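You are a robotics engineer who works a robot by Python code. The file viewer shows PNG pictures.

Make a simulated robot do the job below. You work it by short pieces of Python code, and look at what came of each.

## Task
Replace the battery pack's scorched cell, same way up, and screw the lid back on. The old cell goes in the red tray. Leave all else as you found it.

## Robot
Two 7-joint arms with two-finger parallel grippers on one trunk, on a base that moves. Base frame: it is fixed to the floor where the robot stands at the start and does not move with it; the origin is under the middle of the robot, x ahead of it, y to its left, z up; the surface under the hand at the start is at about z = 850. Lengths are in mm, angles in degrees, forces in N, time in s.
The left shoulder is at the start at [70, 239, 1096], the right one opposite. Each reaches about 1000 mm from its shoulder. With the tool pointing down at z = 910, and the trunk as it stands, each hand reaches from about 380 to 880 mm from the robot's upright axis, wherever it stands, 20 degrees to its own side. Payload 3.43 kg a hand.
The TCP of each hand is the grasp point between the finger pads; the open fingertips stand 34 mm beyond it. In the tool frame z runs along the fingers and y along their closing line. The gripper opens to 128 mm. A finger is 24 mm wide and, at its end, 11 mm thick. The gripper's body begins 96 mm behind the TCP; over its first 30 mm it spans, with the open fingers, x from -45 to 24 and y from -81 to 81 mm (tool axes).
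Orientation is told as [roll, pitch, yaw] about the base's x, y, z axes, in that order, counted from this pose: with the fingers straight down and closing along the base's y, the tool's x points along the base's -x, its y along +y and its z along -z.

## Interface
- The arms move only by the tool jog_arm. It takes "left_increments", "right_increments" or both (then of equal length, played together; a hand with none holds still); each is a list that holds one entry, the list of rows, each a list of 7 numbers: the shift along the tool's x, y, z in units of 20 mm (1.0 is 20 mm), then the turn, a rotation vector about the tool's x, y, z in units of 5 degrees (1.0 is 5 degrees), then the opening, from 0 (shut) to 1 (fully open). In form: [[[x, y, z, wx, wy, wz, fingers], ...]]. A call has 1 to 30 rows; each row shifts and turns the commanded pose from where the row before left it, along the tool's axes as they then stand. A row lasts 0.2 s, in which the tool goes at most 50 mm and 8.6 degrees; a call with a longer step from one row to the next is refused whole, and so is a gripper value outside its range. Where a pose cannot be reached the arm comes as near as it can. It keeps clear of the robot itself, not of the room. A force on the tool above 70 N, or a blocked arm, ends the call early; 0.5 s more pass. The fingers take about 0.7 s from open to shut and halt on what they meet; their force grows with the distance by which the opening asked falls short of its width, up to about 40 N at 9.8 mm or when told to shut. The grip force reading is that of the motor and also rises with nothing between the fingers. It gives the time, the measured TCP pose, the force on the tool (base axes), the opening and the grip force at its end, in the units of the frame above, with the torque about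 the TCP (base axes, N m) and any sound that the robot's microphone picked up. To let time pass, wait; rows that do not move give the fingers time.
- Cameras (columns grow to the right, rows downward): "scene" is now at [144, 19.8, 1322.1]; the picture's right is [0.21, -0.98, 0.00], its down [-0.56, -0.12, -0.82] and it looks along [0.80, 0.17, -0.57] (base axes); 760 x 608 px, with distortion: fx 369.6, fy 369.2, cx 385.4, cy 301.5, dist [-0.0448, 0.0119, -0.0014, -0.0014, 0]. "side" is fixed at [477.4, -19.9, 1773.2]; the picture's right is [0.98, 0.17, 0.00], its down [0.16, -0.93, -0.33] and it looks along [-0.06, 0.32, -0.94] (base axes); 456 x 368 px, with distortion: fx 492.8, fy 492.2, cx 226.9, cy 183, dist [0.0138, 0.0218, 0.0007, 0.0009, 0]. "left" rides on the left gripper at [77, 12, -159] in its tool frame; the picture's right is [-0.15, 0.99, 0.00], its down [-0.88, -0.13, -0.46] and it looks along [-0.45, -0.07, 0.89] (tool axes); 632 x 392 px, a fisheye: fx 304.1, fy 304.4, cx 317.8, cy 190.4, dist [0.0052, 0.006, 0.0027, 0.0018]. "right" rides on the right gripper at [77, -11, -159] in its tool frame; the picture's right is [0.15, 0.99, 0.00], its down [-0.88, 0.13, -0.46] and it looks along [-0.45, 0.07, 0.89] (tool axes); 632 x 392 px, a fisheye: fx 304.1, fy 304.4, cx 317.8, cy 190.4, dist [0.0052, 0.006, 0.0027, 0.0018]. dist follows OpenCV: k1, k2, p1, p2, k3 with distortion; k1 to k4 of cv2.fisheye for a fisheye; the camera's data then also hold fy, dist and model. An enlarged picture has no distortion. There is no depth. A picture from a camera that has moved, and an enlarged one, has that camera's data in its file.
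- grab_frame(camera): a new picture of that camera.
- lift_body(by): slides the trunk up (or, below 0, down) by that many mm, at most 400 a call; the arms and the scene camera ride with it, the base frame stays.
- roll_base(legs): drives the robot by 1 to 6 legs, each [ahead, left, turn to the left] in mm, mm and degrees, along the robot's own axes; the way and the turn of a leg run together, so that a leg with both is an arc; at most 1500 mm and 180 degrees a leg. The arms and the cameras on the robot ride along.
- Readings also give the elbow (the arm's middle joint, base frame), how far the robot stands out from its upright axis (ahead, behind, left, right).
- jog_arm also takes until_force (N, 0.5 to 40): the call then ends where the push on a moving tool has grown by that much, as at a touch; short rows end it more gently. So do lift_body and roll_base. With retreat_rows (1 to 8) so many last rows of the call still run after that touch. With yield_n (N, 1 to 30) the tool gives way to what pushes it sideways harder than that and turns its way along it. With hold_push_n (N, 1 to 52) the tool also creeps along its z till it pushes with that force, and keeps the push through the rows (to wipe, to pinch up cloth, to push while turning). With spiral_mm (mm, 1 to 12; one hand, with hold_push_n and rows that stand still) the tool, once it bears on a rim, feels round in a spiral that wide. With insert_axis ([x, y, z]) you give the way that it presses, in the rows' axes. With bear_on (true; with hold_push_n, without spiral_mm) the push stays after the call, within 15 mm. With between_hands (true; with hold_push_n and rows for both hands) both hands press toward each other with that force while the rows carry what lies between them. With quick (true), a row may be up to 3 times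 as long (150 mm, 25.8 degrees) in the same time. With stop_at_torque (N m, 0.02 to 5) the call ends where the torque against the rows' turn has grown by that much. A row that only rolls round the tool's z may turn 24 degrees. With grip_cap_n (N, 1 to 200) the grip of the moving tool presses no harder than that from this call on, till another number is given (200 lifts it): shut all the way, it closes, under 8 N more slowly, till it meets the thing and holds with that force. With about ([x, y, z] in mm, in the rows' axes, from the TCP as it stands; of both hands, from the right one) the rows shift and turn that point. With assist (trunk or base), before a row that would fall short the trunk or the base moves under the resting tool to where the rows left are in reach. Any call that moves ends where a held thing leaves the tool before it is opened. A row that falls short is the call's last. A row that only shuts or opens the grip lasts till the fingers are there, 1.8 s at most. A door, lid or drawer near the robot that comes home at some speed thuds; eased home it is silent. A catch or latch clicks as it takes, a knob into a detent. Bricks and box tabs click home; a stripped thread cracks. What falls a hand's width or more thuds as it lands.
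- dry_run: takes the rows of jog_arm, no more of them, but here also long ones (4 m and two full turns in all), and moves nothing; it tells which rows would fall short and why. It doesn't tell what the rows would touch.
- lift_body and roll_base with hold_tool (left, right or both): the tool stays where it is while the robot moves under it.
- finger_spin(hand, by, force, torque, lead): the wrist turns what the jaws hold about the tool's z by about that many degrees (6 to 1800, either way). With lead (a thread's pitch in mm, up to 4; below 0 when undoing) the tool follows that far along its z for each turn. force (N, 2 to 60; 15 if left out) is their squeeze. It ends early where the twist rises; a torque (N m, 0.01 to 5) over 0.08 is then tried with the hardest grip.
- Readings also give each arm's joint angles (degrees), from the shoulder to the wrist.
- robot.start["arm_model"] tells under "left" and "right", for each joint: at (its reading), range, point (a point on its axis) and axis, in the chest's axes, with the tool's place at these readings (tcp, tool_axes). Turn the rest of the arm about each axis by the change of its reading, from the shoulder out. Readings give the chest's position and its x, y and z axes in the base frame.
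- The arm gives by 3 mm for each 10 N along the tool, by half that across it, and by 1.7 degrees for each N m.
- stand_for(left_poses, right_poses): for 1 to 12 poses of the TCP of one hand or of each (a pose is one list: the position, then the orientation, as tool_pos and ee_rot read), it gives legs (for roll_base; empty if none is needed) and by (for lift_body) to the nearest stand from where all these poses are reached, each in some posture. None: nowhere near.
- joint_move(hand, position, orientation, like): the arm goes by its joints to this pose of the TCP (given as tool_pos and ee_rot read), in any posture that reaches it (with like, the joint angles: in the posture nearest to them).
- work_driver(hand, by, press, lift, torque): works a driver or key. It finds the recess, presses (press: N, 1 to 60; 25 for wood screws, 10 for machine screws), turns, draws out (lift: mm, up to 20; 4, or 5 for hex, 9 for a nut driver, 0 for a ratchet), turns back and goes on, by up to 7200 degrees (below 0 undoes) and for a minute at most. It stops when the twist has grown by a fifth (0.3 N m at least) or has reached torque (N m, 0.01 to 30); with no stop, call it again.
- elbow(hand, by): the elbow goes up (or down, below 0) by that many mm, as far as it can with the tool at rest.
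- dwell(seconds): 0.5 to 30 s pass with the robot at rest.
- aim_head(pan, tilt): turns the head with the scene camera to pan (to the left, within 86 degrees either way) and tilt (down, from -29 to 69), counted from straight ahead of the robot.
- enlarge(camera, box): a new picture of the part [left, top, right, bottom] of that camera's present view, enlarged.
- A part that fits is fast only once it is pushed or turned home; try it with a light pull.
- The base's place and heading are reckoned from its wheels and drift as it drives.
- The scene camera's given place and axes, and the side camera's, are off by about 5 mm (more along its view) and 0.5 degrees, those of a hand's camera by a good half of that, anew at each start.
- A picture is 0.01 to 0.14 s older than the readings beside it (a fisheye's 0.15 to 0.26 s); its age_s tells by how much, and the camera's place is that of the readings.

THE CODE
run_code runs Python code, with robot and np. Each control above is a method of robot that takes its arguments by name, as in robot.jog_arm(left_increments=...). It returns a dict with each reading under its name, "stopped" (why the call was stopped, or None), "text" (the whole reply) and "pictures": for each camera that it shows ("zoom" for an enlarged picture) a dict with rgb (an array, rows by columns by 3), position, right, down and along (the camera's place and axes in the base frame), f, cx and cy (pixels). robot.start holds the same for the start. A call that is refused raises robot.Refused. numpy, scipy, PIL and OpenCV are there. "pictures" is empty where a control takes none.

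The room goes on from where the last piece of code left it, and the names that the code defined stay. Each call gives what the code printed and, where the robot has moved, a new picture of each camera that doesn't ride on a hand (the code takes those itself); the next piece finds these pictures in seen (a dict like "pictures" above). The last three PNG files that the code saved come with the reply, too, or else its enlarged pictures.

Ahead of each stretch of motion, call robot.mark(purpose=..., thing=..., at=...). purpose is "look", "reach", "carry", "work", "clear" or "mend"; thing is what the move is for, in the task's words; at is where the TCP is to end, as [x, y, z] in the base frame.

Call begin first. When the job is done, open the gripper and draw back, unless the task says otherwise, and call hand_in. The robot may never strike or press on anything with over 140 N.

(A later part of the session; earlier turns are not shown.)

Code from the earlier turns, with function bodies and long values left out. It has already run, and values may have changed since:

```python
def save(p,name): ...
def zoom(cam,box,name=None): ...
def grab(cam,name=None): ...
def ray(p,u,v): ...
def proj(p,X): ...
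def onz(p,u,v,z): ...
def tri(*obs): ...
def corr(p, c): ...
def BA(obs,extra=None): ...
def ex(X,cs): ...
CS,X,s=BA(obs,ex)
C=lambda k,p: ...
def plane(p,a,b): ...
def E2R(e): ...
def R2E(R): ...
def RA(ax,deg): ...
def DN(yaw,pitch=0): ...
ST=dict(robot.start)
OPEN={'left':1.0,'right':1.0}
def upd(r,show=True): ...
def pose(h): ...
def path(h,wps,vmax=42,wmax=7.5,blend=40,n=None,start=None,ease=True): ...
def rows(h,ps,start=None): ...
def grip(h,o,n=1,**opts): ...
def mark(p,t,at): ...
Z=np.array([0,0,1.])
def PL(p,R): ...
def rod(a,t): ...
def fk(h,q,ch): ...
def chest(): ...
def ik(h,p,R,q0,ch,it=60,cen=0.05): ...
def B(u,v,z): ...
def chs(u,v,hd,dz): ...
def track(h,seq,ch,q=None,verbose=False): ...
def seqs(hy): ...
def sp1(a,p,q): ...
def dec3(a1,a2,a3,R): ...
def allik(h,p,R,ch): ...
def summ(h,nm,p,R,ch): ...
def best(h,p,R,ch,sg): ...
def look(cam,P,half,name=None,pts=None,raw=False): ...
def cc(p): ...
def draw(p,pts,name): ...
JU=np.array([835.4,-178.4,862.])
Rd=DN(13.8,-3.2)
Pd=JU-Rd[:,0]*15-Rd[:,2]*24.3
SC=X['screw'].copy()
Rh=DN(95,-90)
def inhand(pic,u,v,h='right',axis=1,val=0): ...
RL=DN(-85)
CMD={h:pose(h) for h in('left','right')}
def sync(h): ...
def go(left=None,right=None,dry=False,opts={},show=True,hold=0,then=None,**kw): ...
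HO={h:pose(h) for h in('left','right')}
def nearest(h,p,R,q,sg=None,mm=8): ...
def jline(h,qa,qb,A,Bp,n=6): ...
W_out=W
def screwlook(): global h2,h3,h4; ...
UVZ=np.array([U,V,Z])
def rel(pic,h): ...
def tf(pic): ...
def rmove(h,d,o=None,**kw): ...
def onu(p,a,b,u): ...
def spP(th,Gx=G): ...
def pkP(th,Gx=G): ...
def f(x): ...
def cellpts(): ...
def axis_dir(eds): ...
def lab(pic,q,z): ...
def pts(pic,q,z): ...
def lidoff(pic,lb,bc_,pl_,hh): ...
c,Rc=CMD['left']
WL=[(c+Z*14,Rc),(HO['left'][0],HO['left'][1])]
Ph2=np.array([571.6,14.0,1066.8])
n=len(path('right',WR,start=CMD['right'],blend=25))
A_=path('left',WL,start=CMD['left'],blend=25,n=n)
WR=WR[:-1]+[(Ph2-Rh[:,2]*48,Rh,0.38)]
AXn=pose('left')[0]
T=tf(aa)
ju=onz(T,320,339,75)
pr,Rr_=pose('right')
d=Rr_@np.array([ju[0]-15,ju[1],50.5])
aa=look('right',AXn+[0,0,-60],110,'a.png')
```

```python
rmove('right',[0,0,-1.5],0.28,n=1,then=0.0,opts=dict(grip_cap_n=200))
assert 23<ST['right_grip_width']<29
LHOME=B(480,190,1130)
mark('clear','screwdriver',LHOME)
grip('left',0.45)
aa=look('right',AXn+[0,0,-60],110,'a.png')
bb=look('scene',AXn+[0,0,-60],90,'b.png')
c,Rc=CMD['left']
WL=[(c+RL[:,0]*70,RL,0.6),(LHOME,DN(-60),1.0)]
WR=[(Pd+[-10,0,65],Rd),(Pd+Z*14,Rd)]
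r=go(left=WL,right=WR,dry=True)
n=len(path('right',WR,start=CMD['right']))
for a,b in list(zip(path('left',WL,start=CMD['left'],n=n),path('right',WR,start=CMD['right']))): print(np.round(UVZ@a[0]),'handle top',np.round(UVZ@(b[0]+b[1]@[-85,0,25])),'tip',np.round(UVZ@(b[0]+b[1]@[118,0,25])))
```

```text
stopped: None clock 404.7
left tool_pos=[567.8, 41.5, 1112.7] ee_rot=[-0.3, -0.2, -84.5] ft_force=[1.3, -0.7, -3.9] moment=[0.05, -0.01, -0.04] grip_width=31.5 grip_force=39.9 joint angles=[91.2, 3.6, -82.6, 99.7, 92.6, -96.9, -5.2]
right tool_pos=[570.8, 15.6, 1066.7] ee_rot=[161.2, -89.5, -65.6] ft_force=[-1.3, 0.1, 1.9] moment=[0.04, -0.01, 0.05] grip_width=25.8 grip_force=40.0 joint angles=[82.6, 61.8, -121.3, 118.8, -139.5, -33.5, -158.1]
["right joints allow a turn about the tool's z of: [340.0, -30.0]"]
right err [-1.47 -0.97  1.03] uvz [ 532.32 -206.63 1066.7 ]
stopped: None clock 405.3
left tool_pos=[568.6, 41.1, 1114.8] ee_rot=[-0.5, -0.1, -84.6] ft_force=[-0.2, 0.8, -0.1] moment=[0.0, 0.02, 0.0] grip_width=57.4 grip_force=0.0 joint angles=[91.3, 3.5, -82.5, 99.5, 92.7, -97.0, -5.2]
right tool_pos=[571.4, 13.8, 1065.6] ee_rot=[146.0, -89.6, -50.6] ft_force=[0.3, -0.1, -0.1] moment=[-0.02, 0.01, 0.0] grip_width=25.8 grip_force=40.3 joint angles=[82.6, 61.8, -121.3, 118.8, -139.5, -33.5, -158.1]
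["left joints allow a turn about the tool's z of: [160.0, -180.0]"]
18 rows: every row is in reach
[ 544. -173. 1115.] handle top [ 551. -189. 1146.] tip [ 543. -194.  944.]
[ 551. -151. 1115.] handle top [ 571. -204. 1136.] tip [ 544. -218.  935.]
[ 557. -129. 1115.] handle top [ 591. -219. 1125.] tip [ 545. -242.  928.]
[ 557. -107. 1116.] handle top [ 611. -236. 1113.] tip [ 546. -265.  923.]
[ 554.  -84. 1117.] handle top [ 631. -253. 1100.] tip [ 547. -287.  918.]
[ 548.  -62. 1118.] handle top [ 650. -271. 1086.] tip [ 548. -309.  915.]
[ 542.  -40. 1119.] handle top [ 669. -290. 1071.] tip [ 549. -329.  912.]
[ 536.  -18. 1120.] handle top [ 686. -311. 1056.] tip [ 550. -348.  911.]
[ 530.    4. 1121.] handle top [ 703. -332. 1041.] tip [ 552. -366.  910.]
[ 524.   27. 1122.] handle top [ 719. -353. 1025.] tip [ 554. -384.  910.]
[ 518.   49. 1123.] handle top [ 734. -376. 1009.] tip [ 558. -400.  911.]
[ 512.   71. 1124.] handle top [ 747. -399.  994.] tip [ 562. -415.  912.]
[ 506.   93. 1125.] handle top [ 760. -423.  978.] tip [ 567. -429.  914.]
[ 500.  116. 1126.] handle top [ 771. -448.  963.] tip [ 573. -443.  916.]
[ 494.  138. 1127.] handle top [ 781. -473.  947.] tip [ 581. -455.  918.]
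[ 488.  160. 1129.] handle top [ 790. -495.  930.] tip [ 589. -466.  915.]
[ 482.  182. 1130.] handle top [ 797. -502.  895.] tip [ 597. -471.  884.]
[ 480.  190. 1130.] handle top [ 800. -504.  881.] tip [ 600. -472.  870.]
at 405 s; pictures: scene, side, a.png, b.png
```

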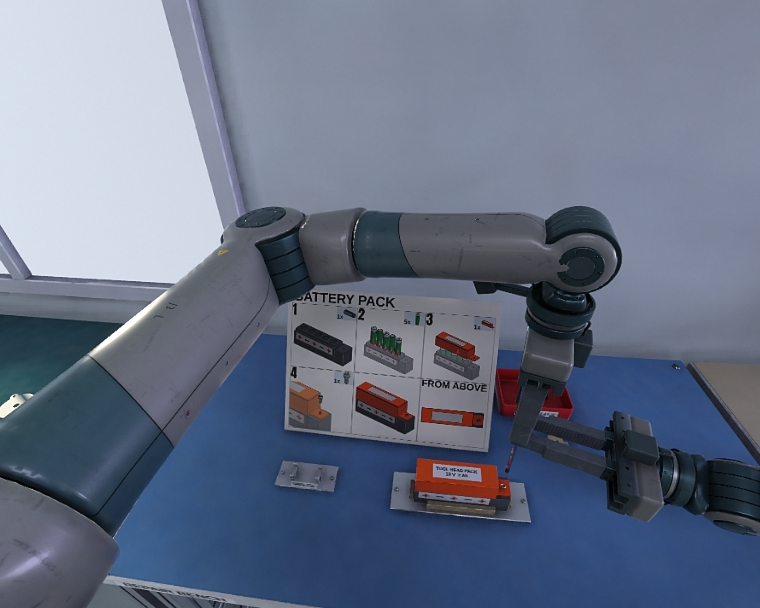

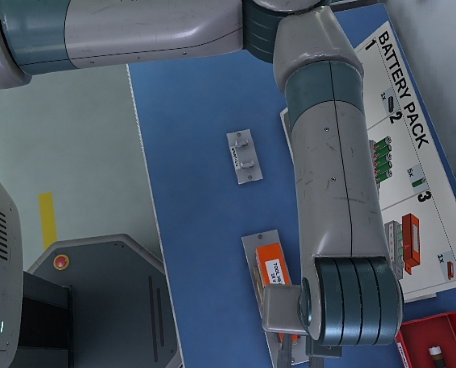

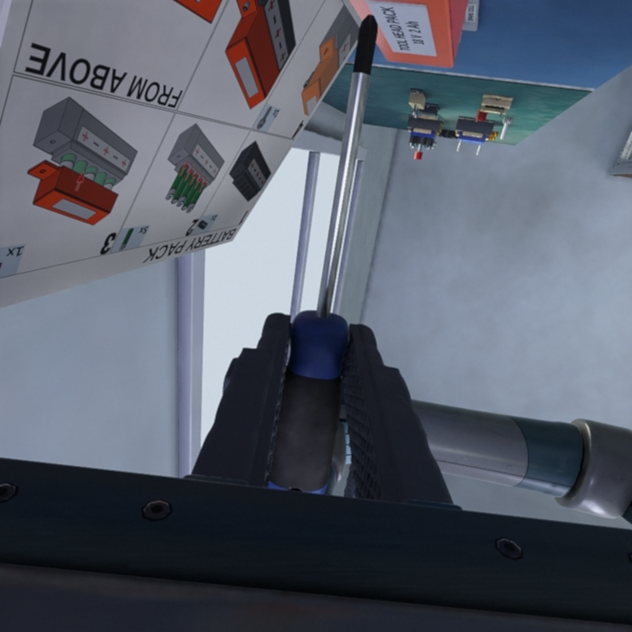

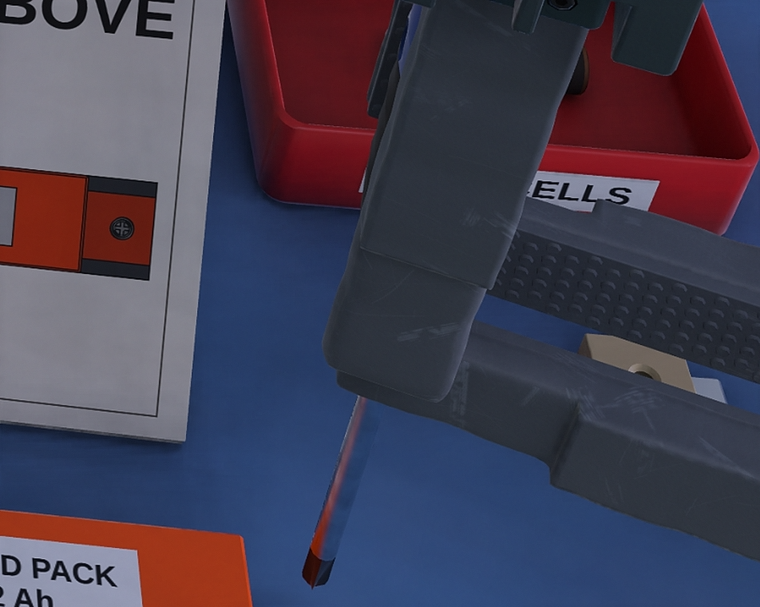

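```python
PLs=path('left',WL,start=CMD['left']); PRs=path('right',WR,start=CMD['right'])
rl=rows('left',PLs,start=CMD['left']); rr_=[[0.]*7]*3+rows('right',PRs,start=CMD['right'])
rl+=[[0.]*6+[1.]]*(len(rr_)-len(rl))
r=robot.dry_run(left_increments=[rl],right_increments=[rr_]); print(r['text']); assert 'every row' in r['text']
mark('carry','screwdriver',Pd)
r=upd(robot.jog_arm(left_increments=[rl],right_increments=[rr_])); OPEN['left']=1.0
sync('left'); sync('right')
if not r['stopped']:
    pr=pose('right')[0]
    go(right=[([pr[0],pr[1],Pd[2]-4],None)],vmax=3.5,opts=dict(until_force=3))
aa=look('right',JU,110,'a.png',[JU,X['tip']])
bb=look('scene',JU,120,'b.png',[JU,X['tip']])
```

```text
every row is in reach
stopped: None clock 411.1
left tool_pos=[369.2, 357.7, 1127.8] ee_rot=[0.1, -0.1, -59.7] ft_force=[0.5, -1.0, 0.8] moment=[-0.01, -0.01, 0.0] grip_width=125.3 grip_force=0.0 joint angles=[90.7, 57.5, -75.7, 140.4, 101.4, -99.0, 7.0]
right tool_pos=[847.9, -175.2, 899.8] ee_rot=[0.4, -3.6, 13.9] ft_force=[0.4, -0.3, 0.1] moment=[0.04, 0.0, -0.01] grip_width=25.4 grip_force=39.9 joint angles=[92.4, 42.5, -121.8, 73.9, -80.8, 58.3, -148.0]
["left joints allow a turn about the tool's z of: [180.0, -160.0]", "right joints allow a turn about the tool's z of: [320.0, -20.0]"]
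stopped: stopped in row 6 (right hand): the force on the tool changed by as much as was asked; the commanded pose now lies on the row's line, as far along as the tool got clock 412.9
left tool_pos=[369.3, 357.9, 1127.7] ee_rot=[0.1, -0.2, -59.7] ft_force=[-0.5, 0.3, 0.2] moment=[0.01, 0.02, -0.02] grip_width=125.3 grip_force=0.0 joint angles=[90.7, 57.5, -75.7, 140.3, 101.4, -99.0, 7.0]
right tool_pos=[850.0, -176.1, 886.7] ee_rot=[0.3, -3.6, 14.1] ft_force=[-1.1, 0.5, 0.6] moment=[0.03, -0.03, -0.01] grip_width=25.4 grip_force=40.0 joint angles=[90.8, 42.0, -121.5, 72.4, -80.9, 57.4, -148.7]
["right joints allow a turn about the tool's z of: [320.0, -20.0]", "stopped in row 6 (right hand): the force on the tool changed by as much as was asked; the commanded pose now lies on the row's line, as far along as the tool got"]
right err [ 2.1 -0.9  3.6] uvz [ 715.51 -491.48  886.7 ]
at 413 s; pictures: scene, side, a.png, b.png
```

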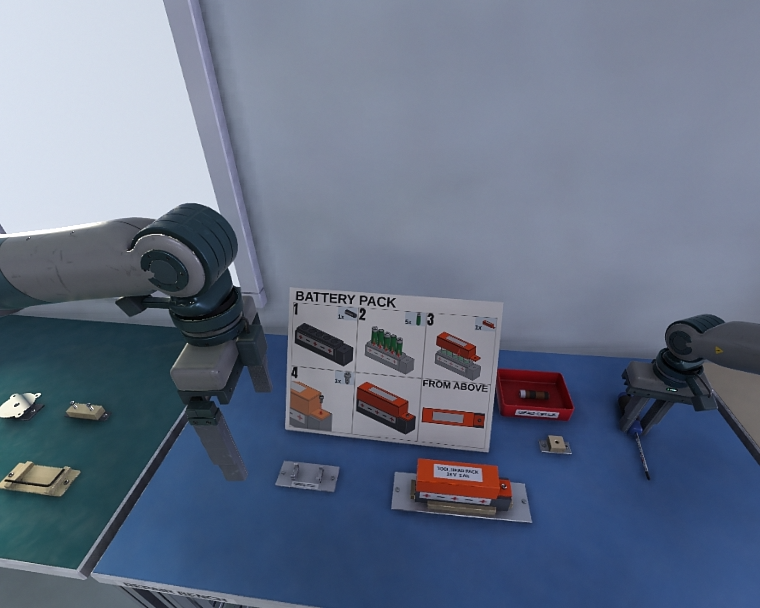

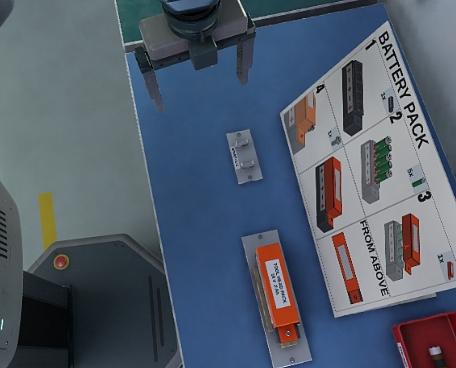

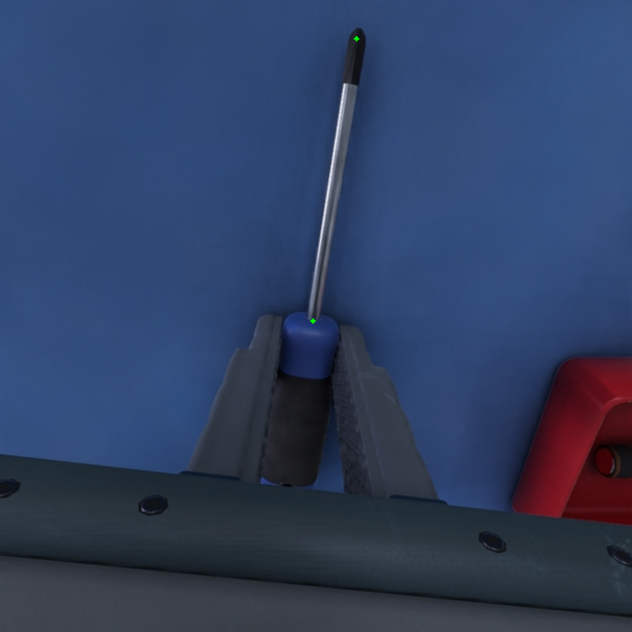

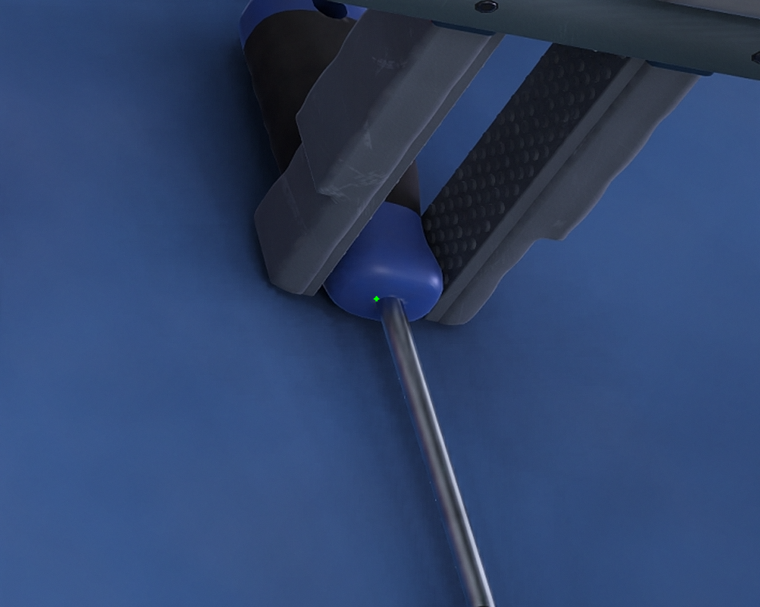

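```python
RHOME=B(560,-470,1080)
mark('clear','screwdriver',RHOME)
grip('right',0.42)
c=CMD['right'][0]
go(right=[(c+[-3,0,55],None,0.55),(RHOME,DN(10),1.0)],hold=1)
f1=look('scene',B(539,-120,890),125,'a.png')
f2=look('scene',B(760,-370,865),210,'b.png')
f3=look('side',SC,60,'c.png')
```

```text
stopped: None clock 413.6
left tool_pos=[369.4, 357.7, 1127.8] ee_rot=[0.1, -0.2, -59.7] ft_force=[-0.4, -0.4, -0.3] moment=[-0.01, 0.0, -0.01] grip_width=125.3 grip_force=0.0 joint angles=[90.7, 57.5, -75.7, 140.4, 101.4, -99.0, 7.0]
right tool_pos=[850.5, -176.4, 886.5] ee_rot=[0.4, -3.4, 14.0] ft_force=[0.4, -0.1, 0.2] moment=[-0.02, -0.01, -0.02] grip_width=53.3 grip_force=0.1 joint angles=[90.8, 42.0, -121.4, 72.3, -80.8, 57.5, -148.8]
["right joints allow a turn about the tool's z of: [320.0, -20.0]"]
stopped: None clock 416.5
left tool_pos=[369.4, 357.4, 1128.0] ee_rot=[0.1, -0.1, -59.7] ft_force=[0.0, -0.7, -0.1] moment=[-0.03, -0.03, 0.0] grip_width=125.3 grip_force=0.1 joint angles=[90.6, 57.5, -75.8, 140.2, 101.3, -98.9, 6.9]
right tool_pos=[696.8, -213.2, 1083.4] ee_rot=[-0.3, 0.2, 9.7] ft_force=[0.8, 0.7, 0.9] moment=[0.0, 0.02, 0.03] grip_width=127.3 grip_force=0.1 joint angles=[117.2, 59.9, -122.7, 110.1, -80.5, 77.6, -127.4]
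["right joints allow a turn about the tool's z of: [300.0, -40.0]"]
right err [-1.5   3.31  3.4 ] uvz [ 559.9  -466.37 1083.4 ]
at 417 s; pictures: scene, side, a.png, b.png, c.png
```

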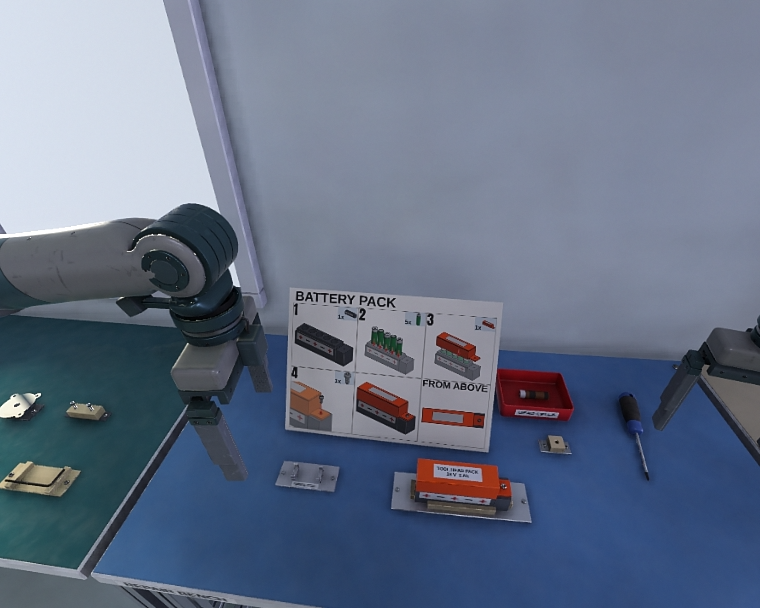

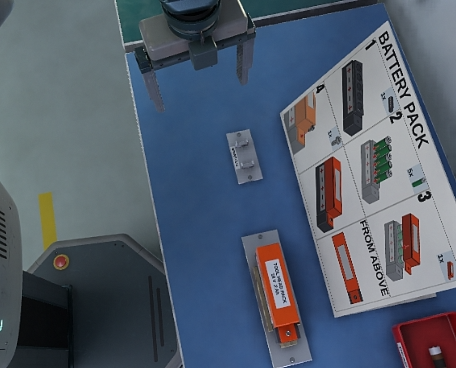

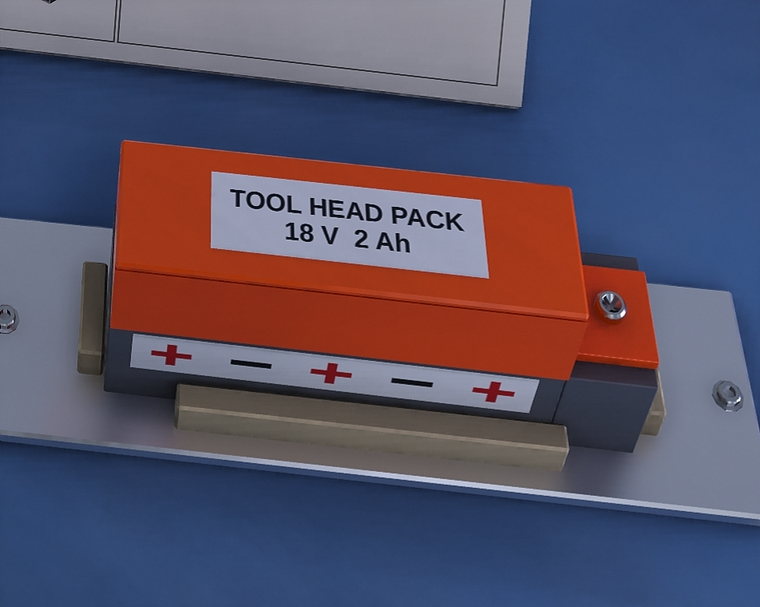

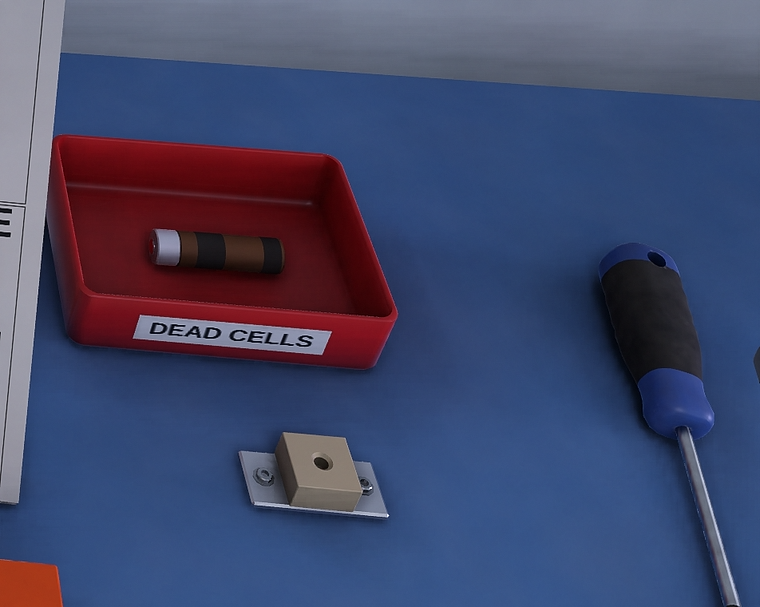

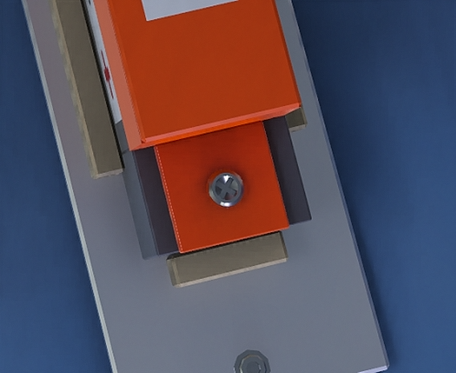

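Request:
hand_in()

```text
Handed in.
```

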